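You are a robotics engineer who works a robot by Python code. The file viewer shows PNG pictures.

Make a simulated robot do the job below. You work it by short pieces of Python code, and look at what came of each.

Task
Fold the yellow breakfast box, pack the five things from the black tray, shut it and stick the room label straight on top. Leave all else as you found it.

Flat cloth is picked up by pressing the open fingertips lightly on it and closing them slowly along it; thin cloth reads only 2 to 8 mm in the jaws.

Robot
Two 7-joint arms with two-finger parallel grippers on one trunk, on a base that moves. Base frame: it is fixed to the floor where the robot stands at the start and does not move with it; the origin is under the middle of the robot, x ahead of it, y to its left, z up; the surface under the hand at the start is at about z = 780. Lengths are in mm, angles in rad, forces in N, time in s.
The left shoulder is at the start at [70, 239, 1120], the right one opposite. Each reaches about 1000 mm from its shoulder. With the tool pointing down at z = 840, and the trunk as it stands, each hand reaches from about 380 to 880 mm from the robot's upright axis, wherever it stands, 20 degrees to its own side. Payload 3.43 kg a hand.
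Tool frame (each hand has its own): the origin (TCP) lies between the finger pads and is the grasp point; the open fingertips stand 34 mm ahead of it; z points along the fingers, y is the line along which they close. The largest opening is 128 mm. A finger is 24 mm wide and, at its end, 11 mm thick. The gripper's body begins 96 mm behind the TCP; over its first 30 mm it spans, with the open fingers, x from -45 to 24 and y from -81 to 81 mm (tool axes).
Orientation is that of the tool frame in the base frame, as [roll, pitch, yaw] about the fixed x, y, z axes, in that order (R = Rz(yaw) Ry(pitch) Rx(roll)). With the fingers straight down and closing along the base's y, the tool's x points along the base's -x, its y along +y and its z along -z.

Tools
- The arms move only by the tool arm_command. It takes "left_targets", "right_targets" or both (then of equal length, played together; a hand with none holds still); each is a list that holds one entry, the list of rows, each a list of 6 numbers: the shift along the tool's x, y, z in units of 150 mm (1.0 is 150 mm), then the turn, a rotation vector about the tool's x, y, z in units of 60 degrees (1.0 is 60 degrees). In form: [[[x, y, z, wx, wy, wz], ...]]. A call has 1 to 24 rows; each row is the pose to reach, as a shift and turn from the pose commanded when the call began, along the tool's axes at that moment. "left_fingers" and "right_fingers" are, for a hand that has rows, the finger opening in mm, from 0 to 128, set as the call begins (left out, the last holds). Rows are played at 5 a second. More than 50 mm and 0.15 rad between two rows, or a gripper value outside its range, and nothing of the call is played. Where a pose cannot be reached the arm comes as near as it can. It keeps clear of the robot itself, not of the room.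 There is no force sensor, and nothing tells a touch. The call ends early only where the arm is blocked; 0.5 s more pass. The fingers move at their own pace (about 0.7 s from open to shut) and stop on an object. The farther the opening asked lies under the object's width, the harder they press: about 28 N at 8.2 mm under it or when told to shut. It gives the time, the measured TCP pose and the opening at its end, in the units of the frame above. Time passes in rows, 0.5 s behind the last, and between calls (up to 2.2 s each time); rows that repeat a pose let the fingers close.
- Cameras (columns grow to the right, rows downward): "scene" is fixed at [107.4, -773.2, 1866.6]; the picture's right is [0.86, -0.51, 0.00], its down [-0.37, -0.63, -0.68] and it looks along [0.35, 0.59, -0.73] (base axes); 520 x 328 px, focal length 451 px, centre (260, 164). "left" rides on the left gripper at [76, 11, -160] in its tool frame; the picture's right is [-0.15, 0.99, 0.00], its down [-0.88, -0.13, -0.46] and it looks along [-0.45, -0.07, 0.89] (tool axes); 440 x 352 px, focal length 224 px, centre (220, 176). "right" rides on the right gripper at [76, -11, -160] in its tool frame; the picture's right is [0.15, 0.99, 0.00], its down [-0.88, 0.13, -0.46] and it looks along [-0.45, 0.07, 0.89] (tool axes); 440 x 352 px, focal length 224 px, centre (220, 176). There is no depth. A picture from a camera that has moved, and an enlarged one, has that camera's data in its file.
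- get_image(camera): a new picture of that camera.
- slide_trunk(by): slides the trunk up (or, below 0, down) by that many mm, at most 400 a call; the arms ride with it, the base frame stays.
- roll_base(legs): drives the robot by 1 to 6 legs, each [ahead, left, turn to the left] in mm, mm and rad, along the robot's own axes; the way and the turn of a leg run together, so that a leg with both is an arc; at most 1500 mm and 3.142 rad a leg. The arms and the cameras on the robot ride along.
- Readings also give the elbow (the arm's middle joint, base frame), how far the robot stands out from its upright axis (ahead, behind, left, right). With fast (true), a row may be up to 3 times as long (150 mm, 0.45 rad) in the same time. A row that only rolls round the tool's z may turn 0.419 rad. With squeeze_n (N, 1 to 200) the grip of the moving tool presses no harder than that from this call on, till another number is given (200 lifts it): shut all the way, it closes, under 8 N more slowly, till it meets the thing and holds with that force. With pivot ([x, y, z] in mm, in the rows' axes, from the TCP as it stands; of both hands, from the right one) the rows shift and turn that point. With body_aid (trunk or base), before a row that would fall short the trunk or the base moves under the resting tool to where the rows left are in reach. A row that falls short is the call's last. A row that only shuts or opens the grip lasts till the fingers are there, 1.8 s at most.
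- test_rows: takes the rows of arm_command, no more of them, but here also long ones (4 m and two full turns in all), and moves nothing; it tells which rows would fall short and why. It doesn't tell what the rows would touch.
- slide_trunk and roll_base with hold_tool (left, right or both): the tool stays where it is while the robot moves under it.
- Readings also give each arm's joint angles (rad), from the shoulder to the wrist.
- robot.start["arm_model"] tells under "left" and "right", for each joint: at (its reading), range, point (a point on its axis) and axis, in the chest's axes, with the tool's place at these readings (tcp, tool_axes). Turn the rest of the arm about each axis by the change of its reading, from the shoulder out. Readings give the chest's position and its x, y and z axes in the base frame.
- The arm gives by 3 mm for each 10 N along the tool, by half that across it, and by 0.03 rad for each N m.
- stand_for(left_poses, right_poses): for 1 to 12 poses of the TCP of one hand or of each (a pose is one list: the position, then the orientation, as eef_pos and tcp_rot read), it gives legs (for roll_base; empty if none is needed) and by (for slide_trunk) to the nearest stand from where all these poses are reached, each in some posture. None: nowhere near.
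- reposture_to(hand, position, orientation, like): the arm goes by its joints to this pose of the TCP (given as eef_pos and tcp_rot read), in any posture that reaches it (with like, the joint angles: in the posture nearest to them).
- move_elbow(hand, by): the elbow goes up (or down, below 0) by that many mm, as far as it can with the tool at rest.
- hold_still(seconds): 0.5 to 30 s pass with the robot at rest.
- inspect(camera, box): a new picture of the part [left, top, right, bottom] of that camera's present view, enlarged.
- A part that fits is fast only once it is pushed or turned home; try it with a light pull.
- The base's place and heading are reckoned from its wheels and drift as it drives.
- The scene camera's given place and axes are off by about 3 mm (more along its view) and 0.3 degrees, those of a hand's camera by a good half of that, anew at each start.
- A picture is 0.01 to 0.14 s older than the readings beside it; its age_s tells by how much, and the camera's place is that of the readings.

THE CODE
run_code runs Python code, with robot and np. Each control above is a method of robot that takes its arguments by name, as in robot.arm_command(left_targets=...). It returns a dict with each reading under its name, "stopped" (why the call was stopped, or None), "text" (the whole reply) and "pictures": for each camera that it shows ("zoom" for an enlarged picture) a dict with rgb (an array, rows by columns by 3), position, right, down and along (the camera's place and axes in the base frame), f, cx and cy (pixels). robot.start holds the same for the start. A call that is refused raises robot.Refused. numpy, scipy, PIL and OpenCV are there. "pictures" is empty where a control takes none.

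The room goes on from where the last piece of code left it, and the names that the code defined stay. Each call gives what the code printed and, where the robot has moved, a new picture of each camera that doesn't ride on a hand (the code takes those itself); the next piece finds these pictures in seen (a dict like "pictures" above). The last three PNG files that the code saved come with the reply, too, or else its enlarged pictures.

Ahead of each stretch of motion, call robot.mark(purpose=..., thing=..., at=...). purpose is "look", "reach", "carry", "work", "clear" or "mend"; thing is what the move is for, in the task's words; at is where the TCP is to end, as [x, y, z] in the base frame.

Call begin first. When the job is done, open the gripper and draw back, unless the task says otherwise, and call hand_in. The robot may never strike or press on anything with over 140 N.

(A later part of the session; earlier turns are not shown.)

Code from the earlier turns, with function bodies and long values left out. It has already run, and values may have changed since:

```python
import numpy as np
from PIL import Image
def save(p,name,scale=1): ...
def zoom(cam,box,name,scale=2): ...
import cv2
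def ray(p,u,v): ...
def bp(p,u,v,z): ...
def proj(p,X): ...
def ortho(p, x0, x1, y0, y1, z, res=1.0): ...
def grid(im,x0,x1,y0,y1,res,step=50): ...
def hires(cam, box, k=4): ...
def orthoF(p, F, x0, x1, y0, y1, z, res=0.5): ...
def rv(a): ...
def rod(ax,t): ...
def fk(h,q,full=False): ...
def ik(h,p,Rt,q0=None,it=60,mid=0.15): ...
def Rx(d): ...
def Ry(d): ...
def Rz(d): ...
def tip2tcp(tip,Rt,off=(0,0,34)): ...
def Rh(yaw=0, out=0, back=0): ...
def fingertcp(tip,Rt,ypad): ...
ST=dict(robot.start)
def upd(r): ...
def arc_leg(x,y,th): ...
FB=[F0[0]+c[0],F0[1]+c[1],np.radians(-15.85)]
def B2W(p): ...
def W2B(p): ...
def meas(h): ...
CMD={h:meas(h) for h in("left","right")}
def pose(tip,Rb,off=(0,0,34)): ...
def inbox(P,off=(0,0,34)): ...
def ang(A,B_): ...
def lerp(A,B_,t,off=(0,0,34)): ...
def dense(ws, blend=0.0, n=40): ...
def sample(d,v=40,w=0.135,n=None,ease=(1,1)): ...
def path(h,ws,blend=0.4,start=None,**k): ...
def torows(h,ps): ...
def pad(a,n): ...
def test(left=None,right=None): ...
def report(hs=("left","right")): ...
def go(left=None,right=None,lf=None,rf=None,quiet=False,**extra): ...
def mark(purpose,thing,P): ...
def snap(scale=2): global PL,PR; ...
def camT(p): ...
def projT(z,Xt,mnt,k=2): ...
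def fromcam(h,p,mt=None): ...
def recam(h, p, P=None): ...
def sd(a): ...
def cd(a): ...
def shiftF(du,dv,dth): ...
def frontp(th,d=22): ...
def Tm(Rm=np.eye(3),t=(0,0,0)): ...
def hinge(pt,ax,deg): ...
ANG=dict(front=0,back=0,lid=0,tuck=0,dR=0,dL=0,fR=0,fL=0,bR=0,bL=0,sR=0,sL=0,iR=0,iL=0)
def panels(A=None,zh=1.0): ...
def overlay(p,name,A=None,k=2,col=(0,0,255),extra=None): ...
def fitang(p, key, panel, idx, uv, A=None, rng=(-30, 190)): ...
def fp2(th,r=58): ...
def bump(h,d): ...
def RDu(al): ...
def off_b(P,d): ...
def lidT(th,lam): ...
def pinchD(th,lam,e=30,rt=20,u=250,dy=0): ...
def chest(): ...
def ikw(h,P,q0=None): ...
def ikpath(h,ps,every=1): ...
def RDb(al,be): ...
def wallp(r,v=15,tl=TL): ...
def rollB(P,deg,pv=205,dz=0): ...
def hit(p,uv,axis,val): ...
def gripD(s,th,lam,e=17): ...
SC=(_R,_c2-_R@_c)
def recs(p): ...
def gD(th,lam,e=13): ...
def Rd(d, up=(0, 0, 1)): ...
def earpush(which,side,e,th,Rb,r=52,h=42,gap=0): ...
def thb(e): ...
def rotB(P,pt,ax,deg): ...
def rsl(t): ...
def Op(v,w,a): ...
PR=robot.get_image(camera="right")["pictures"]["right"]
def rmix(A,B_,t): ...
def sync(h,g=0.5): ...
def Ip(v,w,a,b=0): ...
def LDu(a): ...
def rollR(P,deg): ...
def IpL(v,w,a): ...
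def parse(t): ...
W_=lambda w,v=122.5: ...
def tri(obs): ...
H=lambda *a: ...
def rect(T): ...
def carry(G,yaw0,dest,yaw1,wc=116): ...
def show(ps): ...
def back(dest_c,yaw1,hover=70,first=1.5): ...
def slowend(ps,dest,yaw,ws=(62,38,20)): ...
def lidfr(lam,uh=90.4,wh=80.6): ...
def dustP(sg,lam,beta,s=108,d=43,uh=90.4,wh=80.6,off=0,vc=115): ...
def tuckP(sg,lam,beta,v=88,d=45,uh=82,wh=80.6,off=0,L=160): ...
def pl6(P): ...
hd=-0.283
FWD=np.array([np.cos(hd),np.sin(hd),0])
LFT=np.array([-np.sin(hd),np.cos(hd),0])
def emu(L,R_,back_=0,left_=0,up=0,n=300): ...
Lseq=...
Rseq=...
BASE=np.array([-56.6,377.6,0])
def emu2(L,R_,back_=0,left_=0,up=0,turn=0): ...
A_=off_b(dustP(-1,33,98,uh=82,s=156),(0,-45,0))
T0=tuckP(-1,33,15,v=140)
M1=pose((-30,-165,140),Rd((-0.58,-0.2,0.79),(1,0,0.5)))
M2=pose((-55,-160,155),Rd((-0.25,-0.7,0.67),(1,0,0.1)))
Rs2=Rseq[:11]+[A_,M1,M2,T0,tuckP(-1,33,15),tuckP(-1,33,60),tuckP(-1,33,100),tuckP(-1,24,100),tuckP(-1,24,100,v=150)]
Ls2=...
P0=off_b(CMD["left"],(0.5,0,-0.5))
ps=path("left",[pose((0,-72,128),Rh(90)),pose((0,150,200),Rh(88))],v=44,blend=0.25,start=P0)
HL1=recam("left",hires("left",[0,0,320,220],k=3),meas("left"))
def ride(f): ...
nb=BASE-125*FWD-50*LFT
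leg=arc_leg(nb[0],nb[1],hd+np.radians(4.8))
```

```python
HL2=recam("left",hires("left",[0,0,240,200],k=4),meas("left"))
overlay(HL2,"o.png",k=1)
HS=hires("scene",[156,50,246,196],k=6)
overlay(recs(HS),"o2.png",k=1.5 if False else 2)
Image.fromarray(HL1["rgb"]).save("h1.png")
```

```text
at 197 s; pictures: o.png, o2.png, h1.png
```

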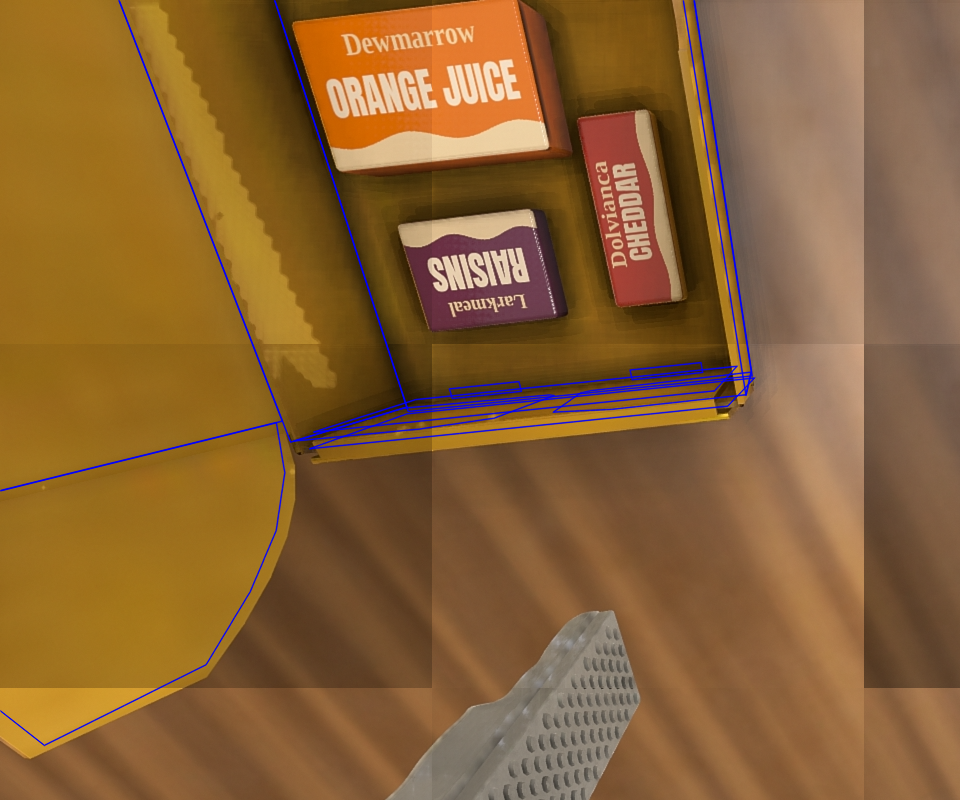

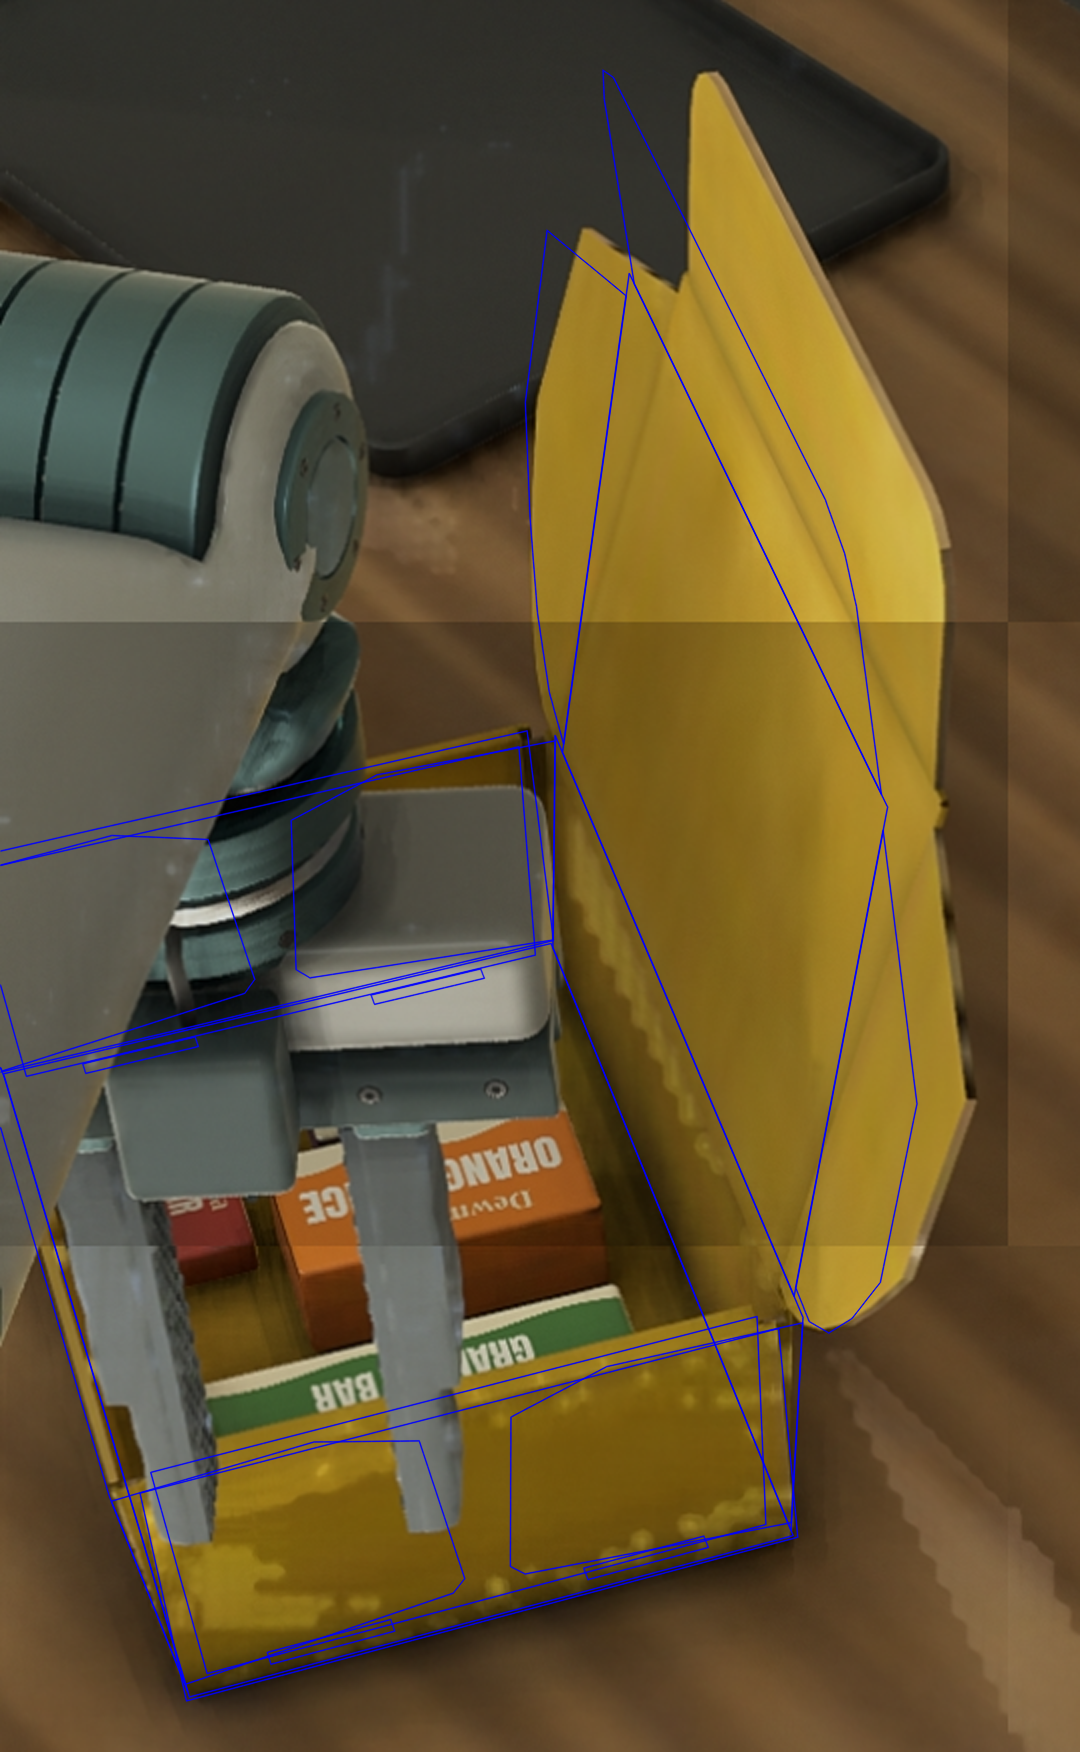

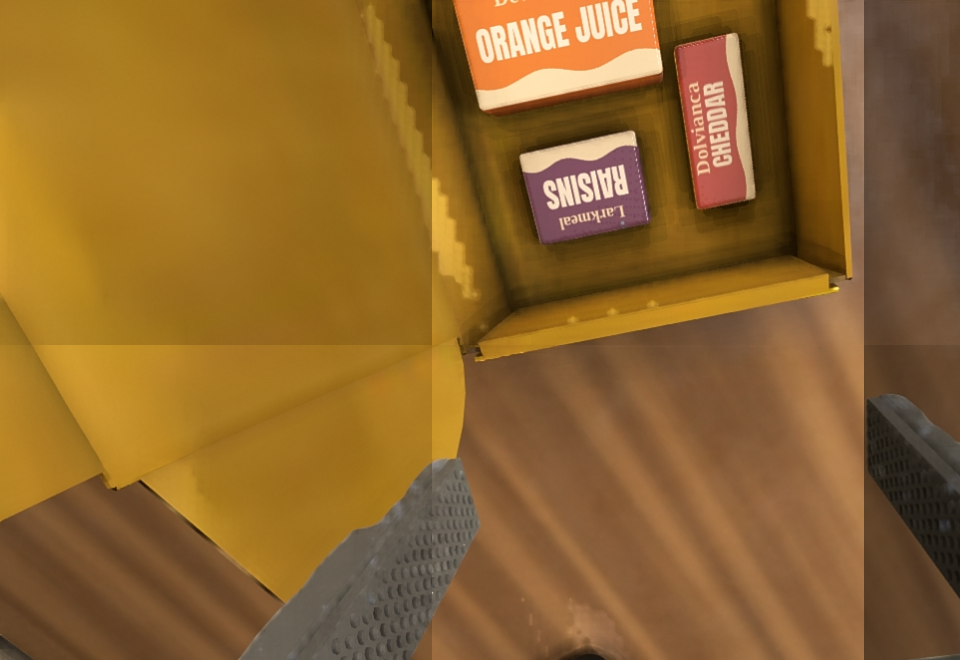

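```python
from scipy.optimize import least_squares
prs=[((478,110),(338,172),34.5),((662,74),(549,151),34.5),((519,154),(398,225),19),((635,130),(533,209),19),((539,244),(430,331),19),((675,46),(578,117),14.5),((738,33),(648,110),14.5),((697,209),(617,307),14.5),((755,201),(681,302),14.5),((850,278),(742,406),81),((477,361),(314,463),82),((838,292),(728,418),82)]
A1=np.array([hit(HL1,a,2,h) for a,b,h in prs]); A2=np.array([hit(HL2,b,2,h) for a,b,h in prs])
print(np.c_[A1[:,:2],(A2-A1)[:,:2]].round(1))
# lid, in the scene picture (old frame)
q=recs(HS)
for key,panel,idx,uv in(("lid","lid",1,(947/2,805/2)),("lid","lid",2,(686/2,277/2))): print(fitang(q,key,panel,idx,uv,rng=(-40,20)))
print(fitang(HL1,"lid","lid",2,(113,489),rng=(-40,20)))
print("lid corner L",tri([(q,(686/2,277/2)),(HL1,(111,488))]))
print("dust root L",tri([(q,(676/2,293/2)),(HL1,(141,481))]))
print("back wall corner L",tri([(q,(548/2,738/2)),(HL1,(465,353))]))
```

```text
[[ 62.9  27.4  -1.5   4. ]
 [-22.   29.4  -0.4   3.2]
 [ 52.2  46.7  -0.5   3.8]
 [ -5.4  47.2  -0.2   3. ]
 [ 53.3  87.7  -1.6   3.7]
 [-30.3  17.4  -0.6   2.8]
 [-59.6  17.9   0.4   2.7]
 [-29.4  86.7  -1.    3.3]
 [-58.8  88.5   0.4   2.2]
 [-88.2 123.7  -0.2   3.1]
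 [ 83.2 128.3   0.    3.4]
 [-82.5 128.4  -0.    2.1]]
(np.float64(-11.5), np.float64(0.1))
(np.float64(-12.0), np.float64(1.9))
(np.float64(-11.5), np.float64(5.2))
lid corner L (array([139.70343235, 115.70923383, 232.24311953]), [0.8, 0.8])
dust root L (array([136.67148319, 117.06742796, 226.45415008]), [0.4, 0.4])
back wall corner L (array([ 88.59195614, 124.3126582 ,  78.84463143]), [0.0, 0.0])
at 197 s; pictures: none, as the robot has not moved
```

```python
def drift(du,dv,dth):
    global SC
    o0=np.array([FB[0],FB[1],0.]); shiftF(du,dv,dth); o1=np.array([FB[0],FB[1],0.]); Rr=Rz(dth)
    SC=(Rr@SC[0],o1+Rr@(SC[1]-o0))
drift(-0.1,3.0,0.35)
ANG.update(back=85,lid=-12.8,front=85)
q=recs(HS)
print("dL",fitang(HL2,"dL","dL",5,(30,757),rng=(-20,40)),fitang(q,"dL","dL",5,(586/2,229/2),rng=(-20,40)))
print("dR",fitang(q,"dR","dR",5,(970/2,1102/2),rng=(-20,40)),fitang(q,"dR","dR",4,(917/2,1277/2),rng=(-20,40)))
print("tuck",fitang(q,"tuck","tuck",3,(944/2,548/2),rng=(-20,40)))
print("dust corner L",tri([(q,(586/2,229/2)),(HL2,(30,757))]))
PRr=recam("right",hires("right",[300,0,440,40],k=4),meas("right"))
Image.fromarray(cv2.resize(PRr["rgb"],None,fx=2,fy=2)).save("r.png")
```

```text
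dL (np.float64(1.0), np.float64(3.8)) (np.float64(0.0), np.float64(1.3))
dR (np.float64(6.5), np.float64(1.4)) (np.float64(5.0), np.float64(1.1))
tuck (np.float64(11.0), np.float64(29.1))
dust corner L (array([128.43506069, 187.42301799, 202.41332682]), [0.0, 0.0])
at 197 s; pictures: r.png
```

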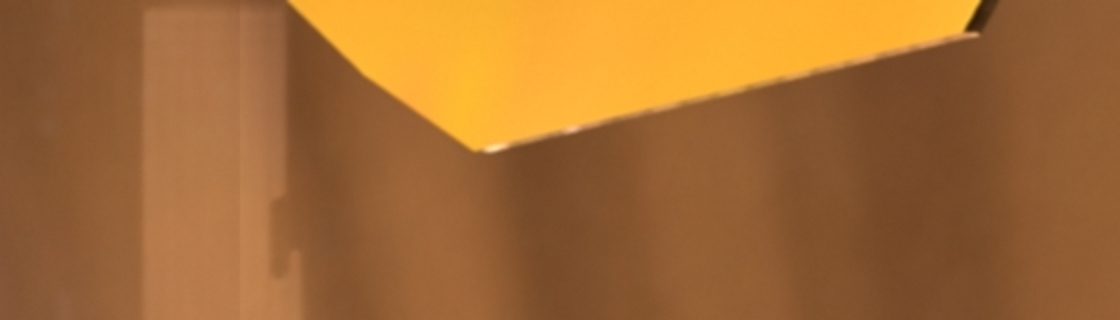

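```python
print(tri([(q,(970/2,1102/2)),(PRr,(972/2,34/2))]),tri([(q,(917/2,1277/2)),(PRr,(485/2,152/2))]))
ANG.update(dL=0.5,dR=6)
print(panels()["dR"][[4,5]].round(1))
print("tuck",fitang(q,"tuck","tuck",2,(944/2,548/2),rng=(-20,40)),fitang(q,"tuck","tuck",5,(700/2,74/2),rng=(-20,40)))
BASE=np.array(list(ST["robot x, y, heading"][:2])+[0]); hd=ST["robot x, y, heading"][2]; FWD=np.array([np.cos(hd),np.sin(hd),0]); LFT=np.array([-np.sin(hd),np.cos(hd),0])
print(W2B(BASE).round())
for lam in(108,104,100,96):
    print(lam,emu2([dustP(1,lam,0,s=165,uh=89,off=-(108-lam)*2.2),dustP(1,lam,0,uh=89,off=-(108-lam)*2.2)],[dustP(-1,lam,6,s=165,uh=89,off=-(108-lam)*2.2),dustP(-1,lam,6,uh=89,off=-(108-lam)*2.2)]))
```

```text
(array([ 120.08523603, -187.3233136 ,  206.4678808 ]), [0.5, 0.5]) (array([ 103.85204593, -187.09128258,  151.91887244]), [0.6, 0.6])
[[ 103.6 -185.6  150.6]
 [ 121.  -185.6  204.8]]
tuck (np.float64(13.0), np.float64(1.4)) (np.float64(12.0), np.float64(4.4))
[-634.    3. -780.]
108 l[1,2] the arm is stretched 19.0/0.017 | r[1,2] the arm is stretched 17.0/0.017
104 l[1] the arm is stretched 3.0/0.0
100 every row is in reach
96 every row is in reach
at 197 s; pictures: scene
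```

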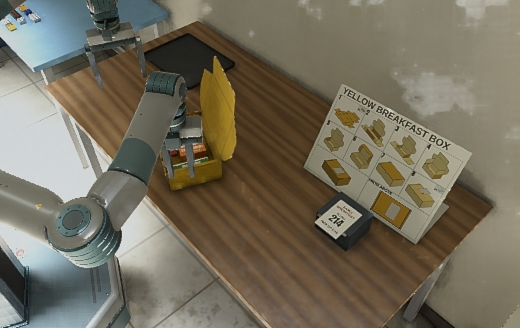

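```python
S0,D0,WH=113,45,81.5
DP=lambda sg,lam,beta,uh=89,**k: dustP(sg,lam,beta,s=k.pop("s",S0),d=k.pop("d",D0),uh=uh,wh=WH,**k)
RL=inbox(DP(1,98,0))[1]; RR=inbox(DP(-1,98,4))[1]
AL=pose((127,160,240),RL); AR=pose((123,-160,240),RR)
pl=path("left",[pose((20,160,255),rmix(inbox(CMD["left"])[1],RL,.6)),AL],v=42)
pr=path("right",[pose((50,-200,252),rmix(inbox(CMD["right"])[1],RR,.6)),AR],n=len(pl))
test(left=pl,right=pr)
mark("reach","yellow breakfast box: dust flaps",AL)
go(left=pl,right=pr,lf=38,rf=38); snap()
overlay(recam("left",PL,meas("left")),"l.png"); overlay(recam("right",PR,meas("right")),"r.png")
```

```text
n 9 every row is in reach
EXTRA: ["left joints allow a turn about the tool's z of: [1.92, -4.014]", "right joints allow a turn about the tool's z of: [3.84, -2.094]"]
left tip [128.4 158.8 240.2] meas-cmd [ 1.5 -1.1  0.2] rot [-0.003  0.003  0.002] open 40.9 q [ 1.71  0.24 -1.67  0.8  -1.35  1.74 -1.  ]
right tip [ 122.8 -161.2  240.5] meas-cmd [-0.4 -1.3  0.5] rot [ 0.    -0.004 -0.01 ] open 38.0 q [ 1.64  0.26 -1.47  0.84 -1.52  1.82 -0.9 ]
at 200 s; pictures: scene, l.png, r.png
```

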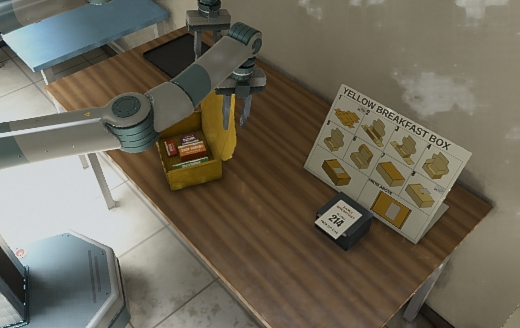

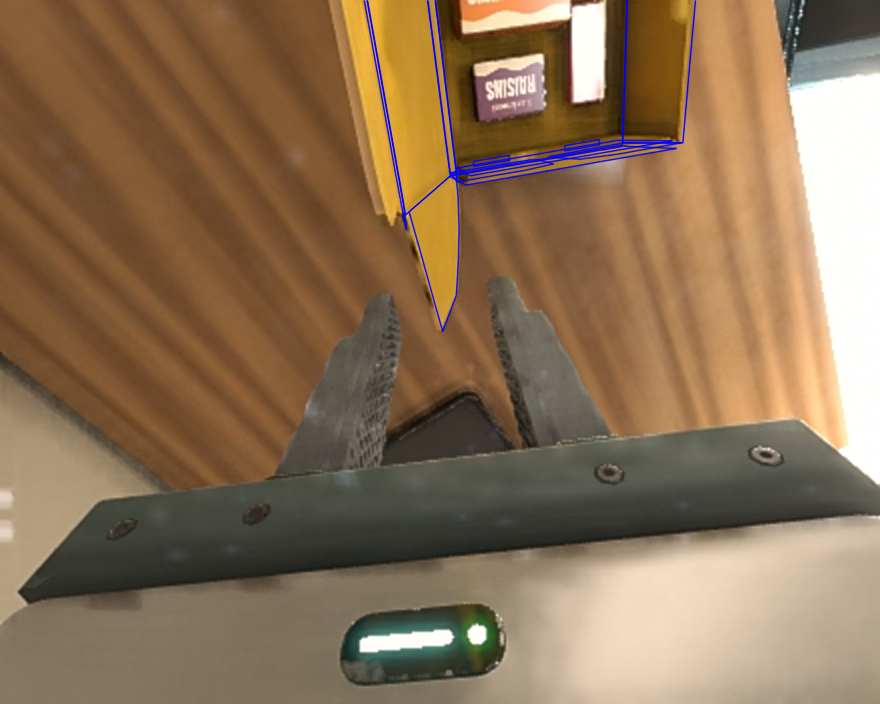

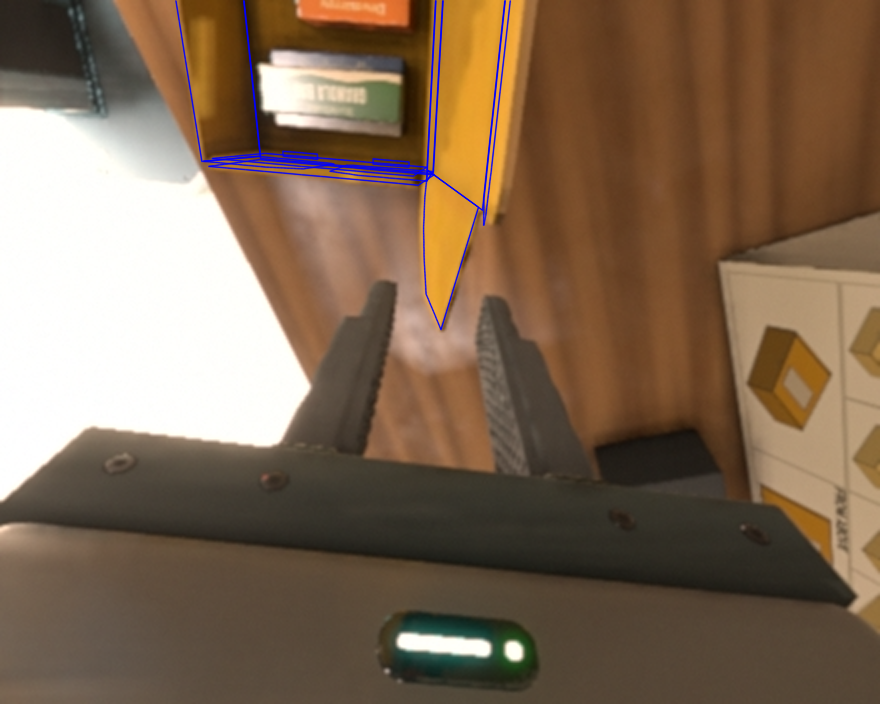

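```python
ANG.update(tuck=12)
GLd_=DP(1,98,0); GRd_=DP(-1,98,4)
print(inbox(GLd_)[0].round(1),inbox(GRd_)[0].round(1))
pl=[pose((126,160,228),RL),pose((122,160,208),RL),lerp(pose((122,160,208),RL),GLd_,.7),GLd_]
pr=[pose((122,-160,228),RR),pose((118,-160,208),RR),lerp(pose((118,-160,208),RR),GRd_,.7),GRd_]
mark("reach","yellow breakfast box: dust flaps",GLd_)
go(left=pl,right=pr,quiet=True)
go(left=[GLd_],right=[GRd_],lf=0,rf=0,squeeze_n=200); snap()
ANG.update(lid=-3,dL=0,dR=4)
overlay(recam("left",PL,meas("left")),"l.png"); overlay(recam("right",PR,meas("right")),"r.png")
```

```text
[104.7 160.  193.4] [ 101.6 -159.9  193.8]
EXTRA: ["left joints allow a turn about the tool's z of: [2.094, -4.014]", "right joints allow a turn about the tool's z of: [3.84, -2.094]"]
EXTRA: ["left joints allow a turn about the tool's z of: [2.094, -4.014]", "right joints allow a turn about the tool's z of: [3.84, -2.094]"]
left tip [104.4 158.8 194.5] meas-cmd [-0.2 -1.1  1. ] rot [-0.003  0.005 -0.   ] open 1.9 q [ 1.66  0.32 -1.68  0.99 -1.37  1.66 -0.89]
right tip [  99.  -161.6  194.4] meas-cmd [-2.5 -1.8  0.6] rot [ 0.001  0.003 -0.007] open 2.1 q [ 1.57  0.34 -1.47  1.02 -1.53  1.76 -0.8 ]
at 202 s; pictures: scene, l.png, r.png
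```

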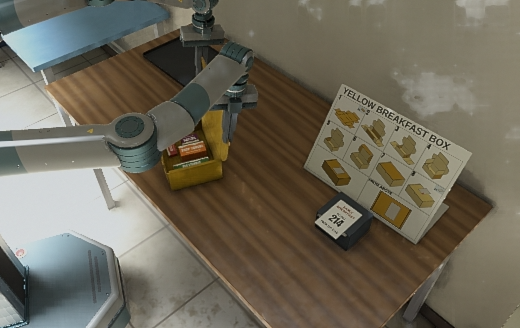

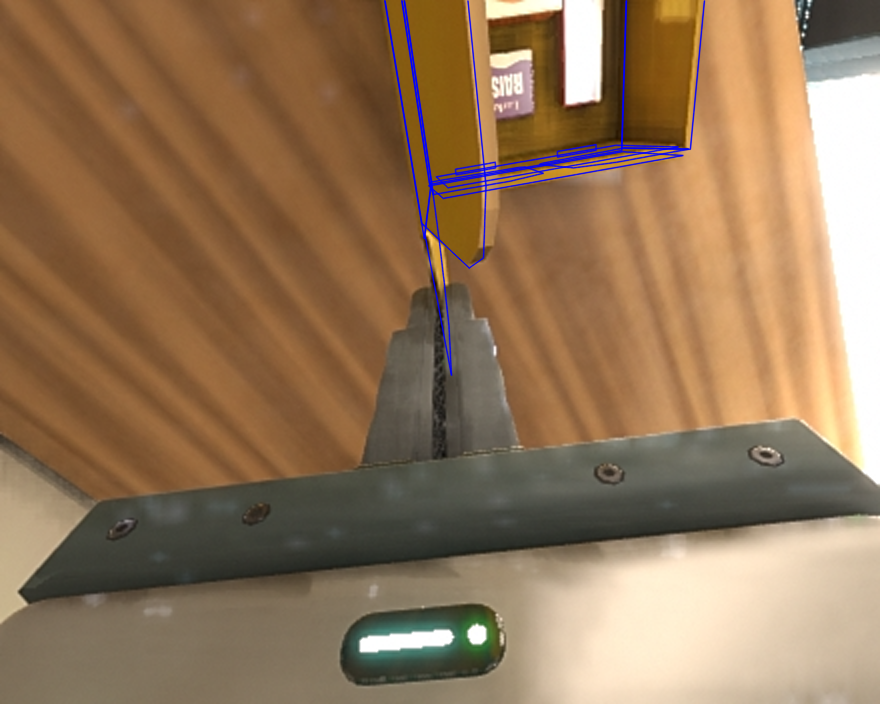

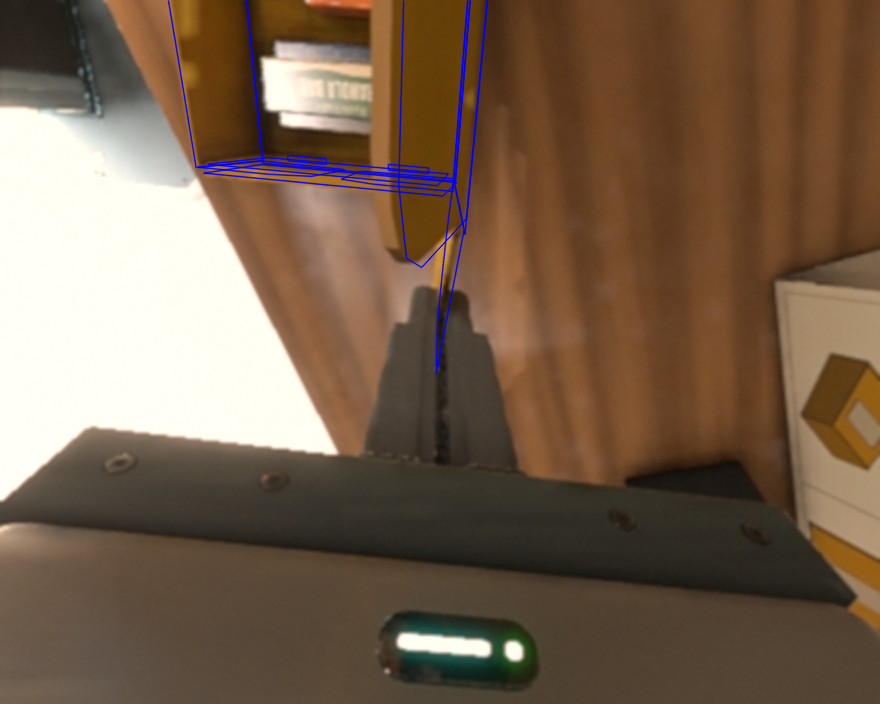

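```python
ts=np.array([.04,.11,.19,.27,.35,.43,.51,.59,.67,.75,.83,.905,.965,1])
pl=[DP(1,98-2*t,97*t) for t in ts]; pr=[DP(-1,98-2*t,4+93*t) for t in ts]
test(left=pl,right=pr)
mark("work","yellow breakfast box: fold the dust flaps in",pl[-1])
go(left=pl,right=pr); snap()
ANG.update(lid=-1,dL=97,dR=97)
overlay(recam("left",PL,meas("left")),"l.png"); overlay(recam("right",PR,meas("right")),"r.png")
```

```text
n 14 every row is in reach
EXTRA: ["left joints allow a turn about the tool's z of: [4.014, -2.094]", "right joints allow a turn about the tool's z of: [1.92, -4.014]"]
left tip [ 57.  108.5 199.4] meas-cmd [ 0.7 -0.9  0.8] rot [-0.003  0.002 -0.002] open 1.9 q [ 1.77  0.33 -1.82  1.27 -1.26  1.52  1.02]
right tip [  55.2 -109.6  198.2] meas-cmd [-1.2 -0.  -0.4] rot [-0.001 -0.001 -0.002] open 2.1 q [ 1.61  0.36 -1.52  1.28 -1.48  1.7   1.05]
at 206 s; pictures: scene, l.png, r.png
```

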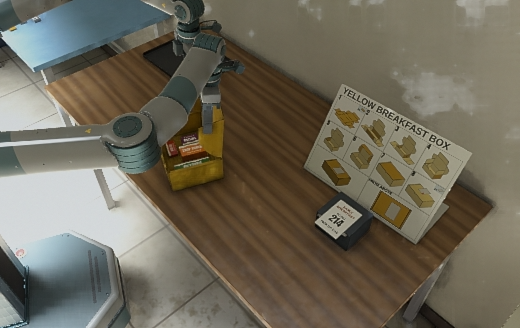

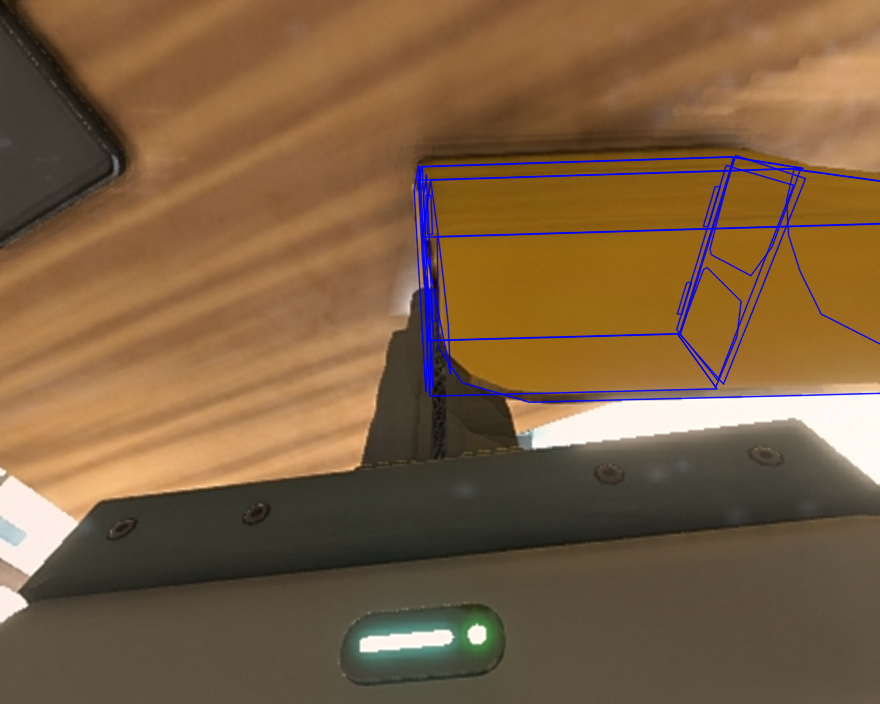

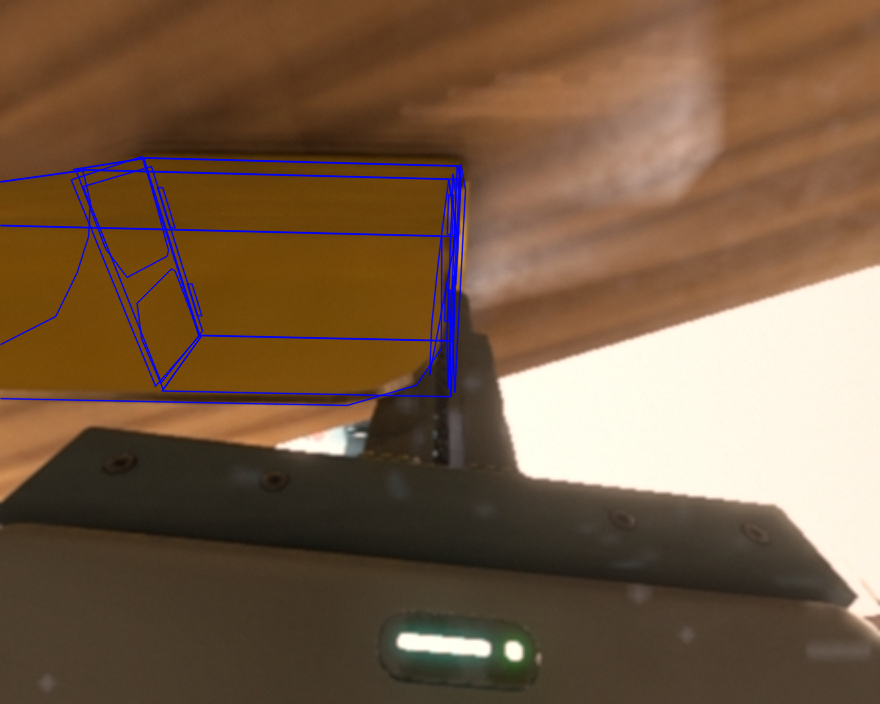

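```python
HS=hires("scene",[156,90,246,196],k=6)
overlay(recs(HS),"o2.png",k=2)
```

```text
at 206 s; pictures: o2.png
```

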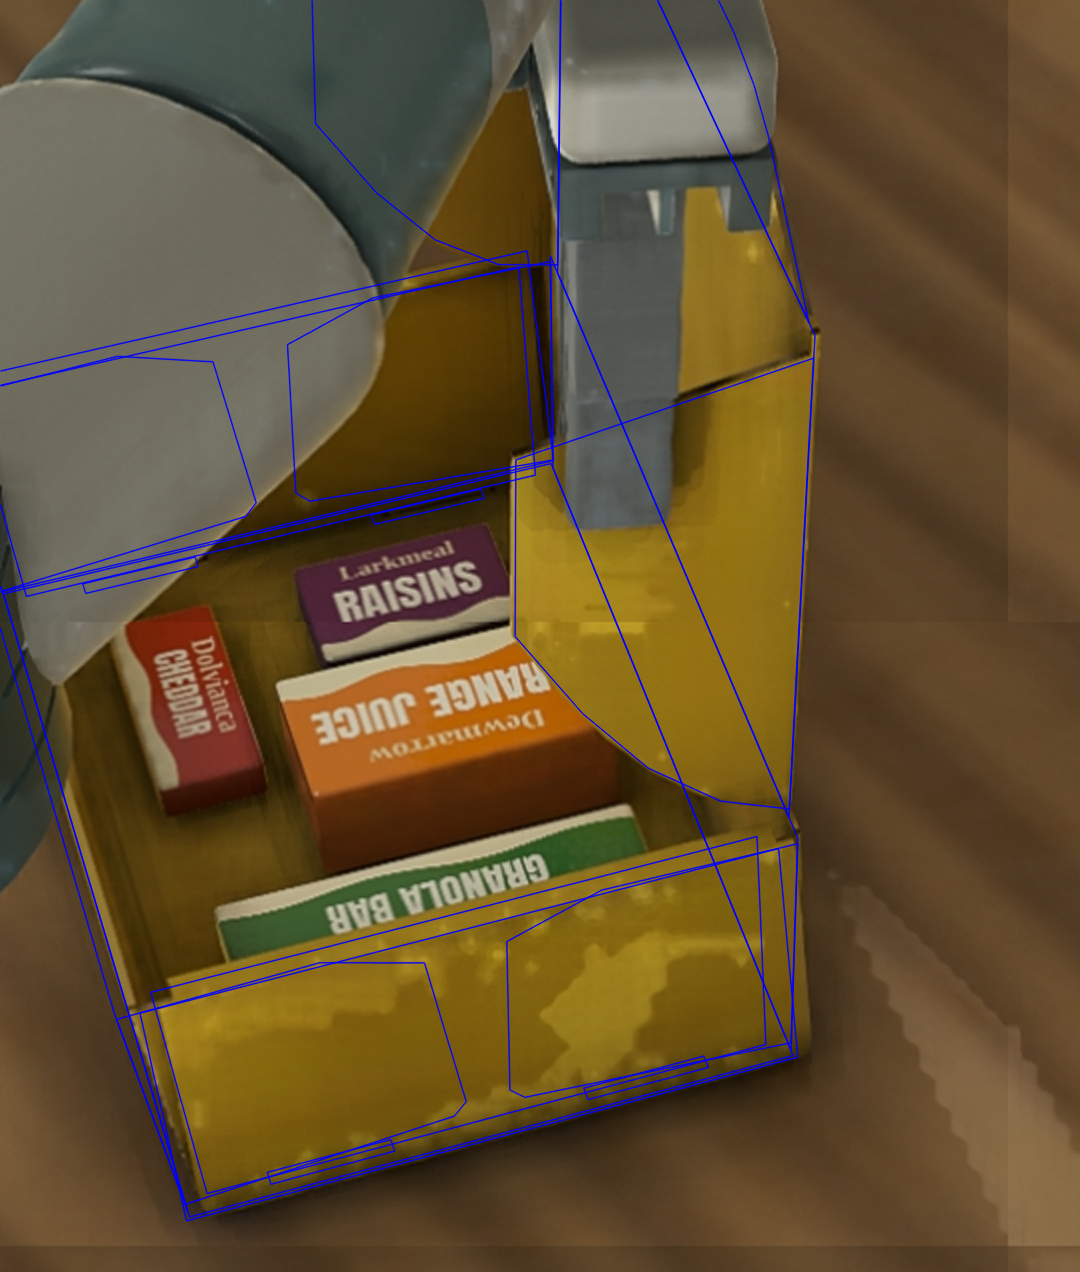

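```python
lams=[92,85,77.5,70,62.5,55,49,46]
pl=[DP(1,l,97) for l in lams]; pr=[DP(-1,l,97) for l in lams]
l2=lams+[41,36,33.5]
test(left=[DP(1,l,97) for l in l2],right=[DP(-1,l,97) for l in l2])
mark("work","yellow breakfast box: lower the lid, dust flaps in",DP(1,33.5,97))
go(left=pl,right=pr); snap()
```

```text
n 11 every row is in reach
EXTRA: ["left joints allow a turn about the tool's z of: [5.585, -1.745]", "right joints allow a turn about the tool's z of: [1.745, -5.585]"]
left tip [-21.6 107.4 134.3] meas-cmd [-0.1 -2.   2.4] rot [ 0.003 -0.005 -0.005] open 1.9 q [ 1.7   0.48 -2.06  2.28 -2.53  1.45  2.14]
right tip [ -21.7 -111.   130.6] meas-cmd [-0.2 -1.5 -1.2] rot [ 0.001 -0.003 -0.003] open 2.1 q [ 1.43  0.58 -1.75  2.28 -2.59  1.6   1.89]
at 208 s; pictures: scene, l.png, r.png
```

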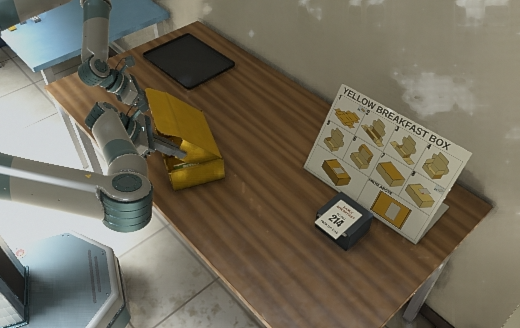

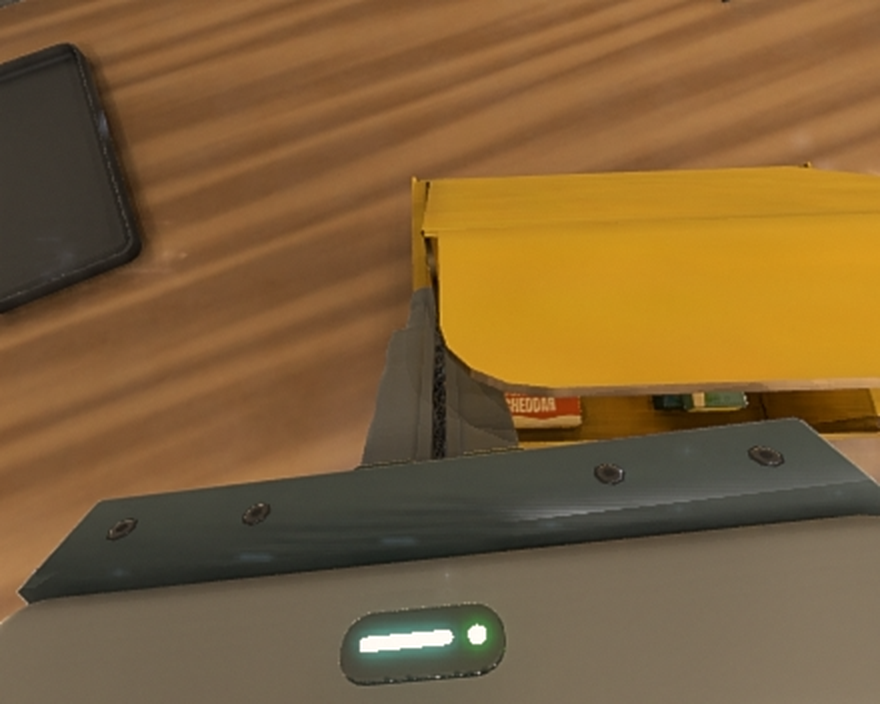

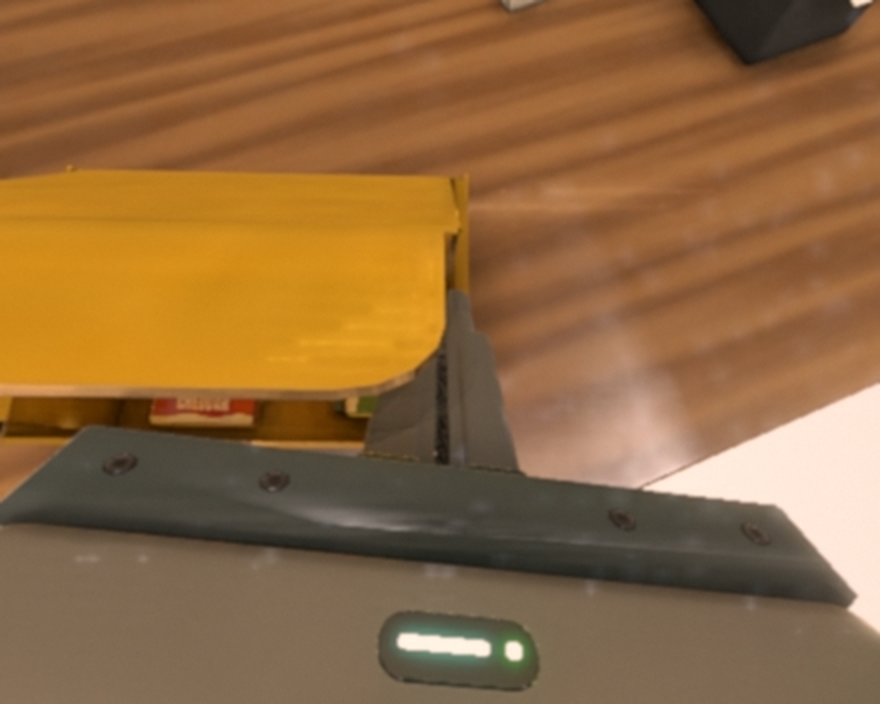

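```python
HS=hires("scene",[136,84,236,196],k=6)
Image.fromarray(cv2.resize(HS["rgb"],None,fx=1.7,fy=1.7,interpolation=cv2.INTER_CUBIC)).save("o2.png")
zoom("left",[190,80,250,160],"z1.png",2); zoom("right",[195,80,255,160],"z2.png",2)
```

```text
at 208 s; pictures: o2.png, z1.png, z2.png
```

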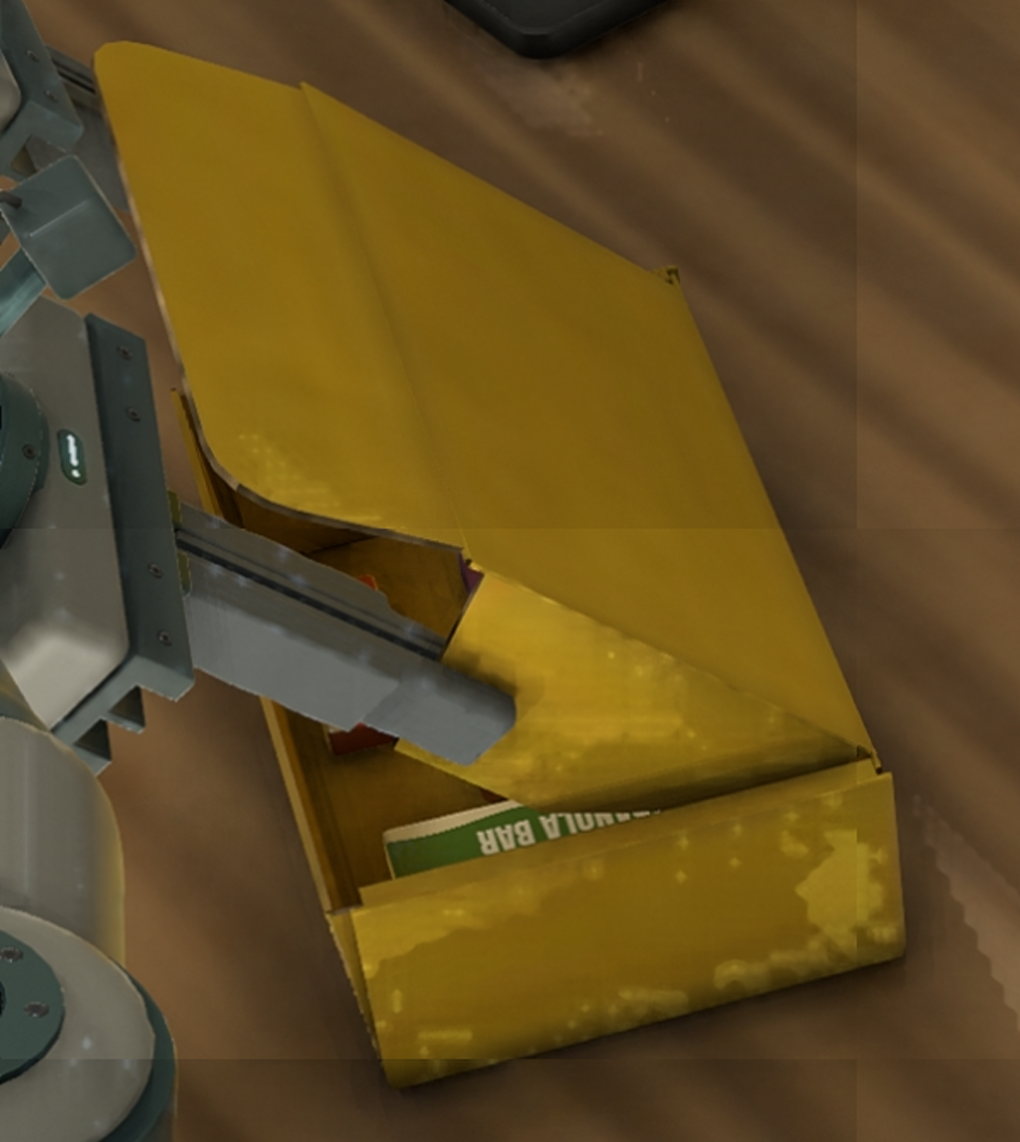

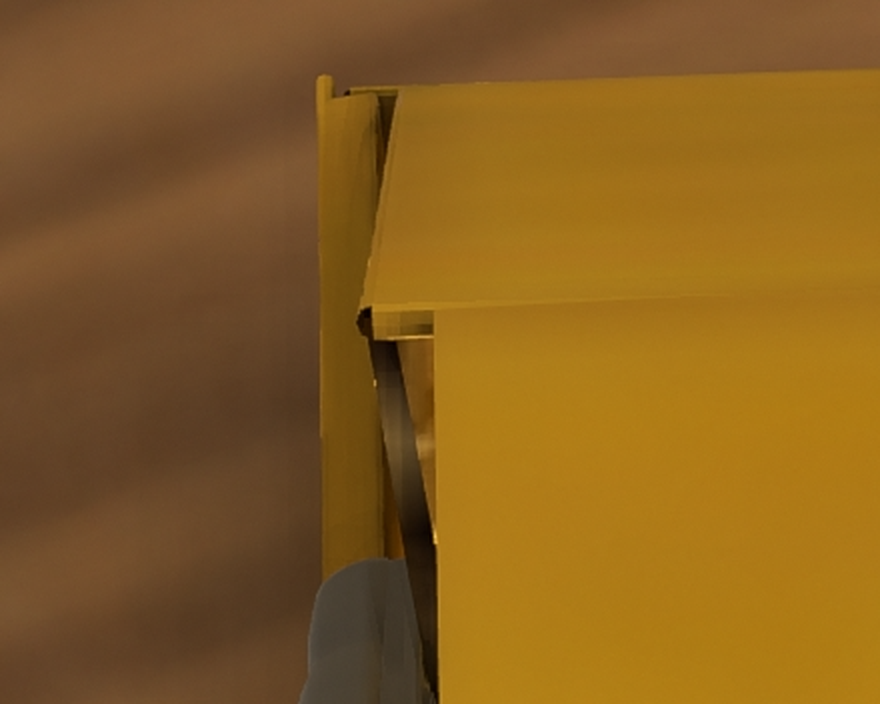

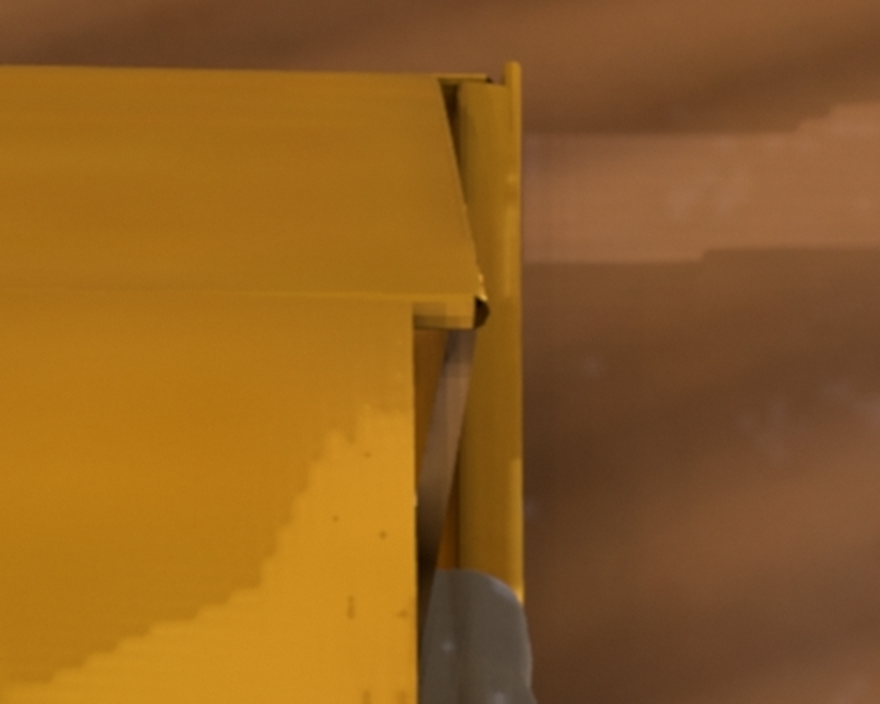

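```python
l2=[42,37,34,33]
go(left=[DP(1,l,96) for l in l2],right=[DP(-1,l,96) for l in l2]); snap()
HS=hires("scene",[136,84,236,196],k=6)
ANG.update(back=90,lid=57,dL=96,dR=96,tuck=17)
F0=list(FB); shiftF(7,0,0)
overlay(recs(HS),"o2.png",k=2); overlay(recam("left",PL,meas("left")),"l.png"); overlay(recam("right",PR,meas("right")),"r.png")
```

```text
EXTRA: ["left joints allow a turn about the tool's z of: [5.585, -0.524]", "right joints allow a turn about the tool's z of: [0.524, -5.585]"]
left tip [-31.  109.4 106.8] meas-cmd [-0.9 -0.9  1.2] rot [-0.    -0.006 -0.001] open 1.9 q [ 1.67  0.34 -2.33  2.32 -2.87  1.62  2.44]
right tip [ -31.1 -110.2  104.5] meas-cmd [-1.   0.2 -1. ] rot [-0.003 -0.002 -0.   ] open 2.1 q [ 1.7   0.32 -2.38  2.32 -2.87  1.61  2.48]
at 210 s; pictures: scene, o2.png, l.png, r.png
```

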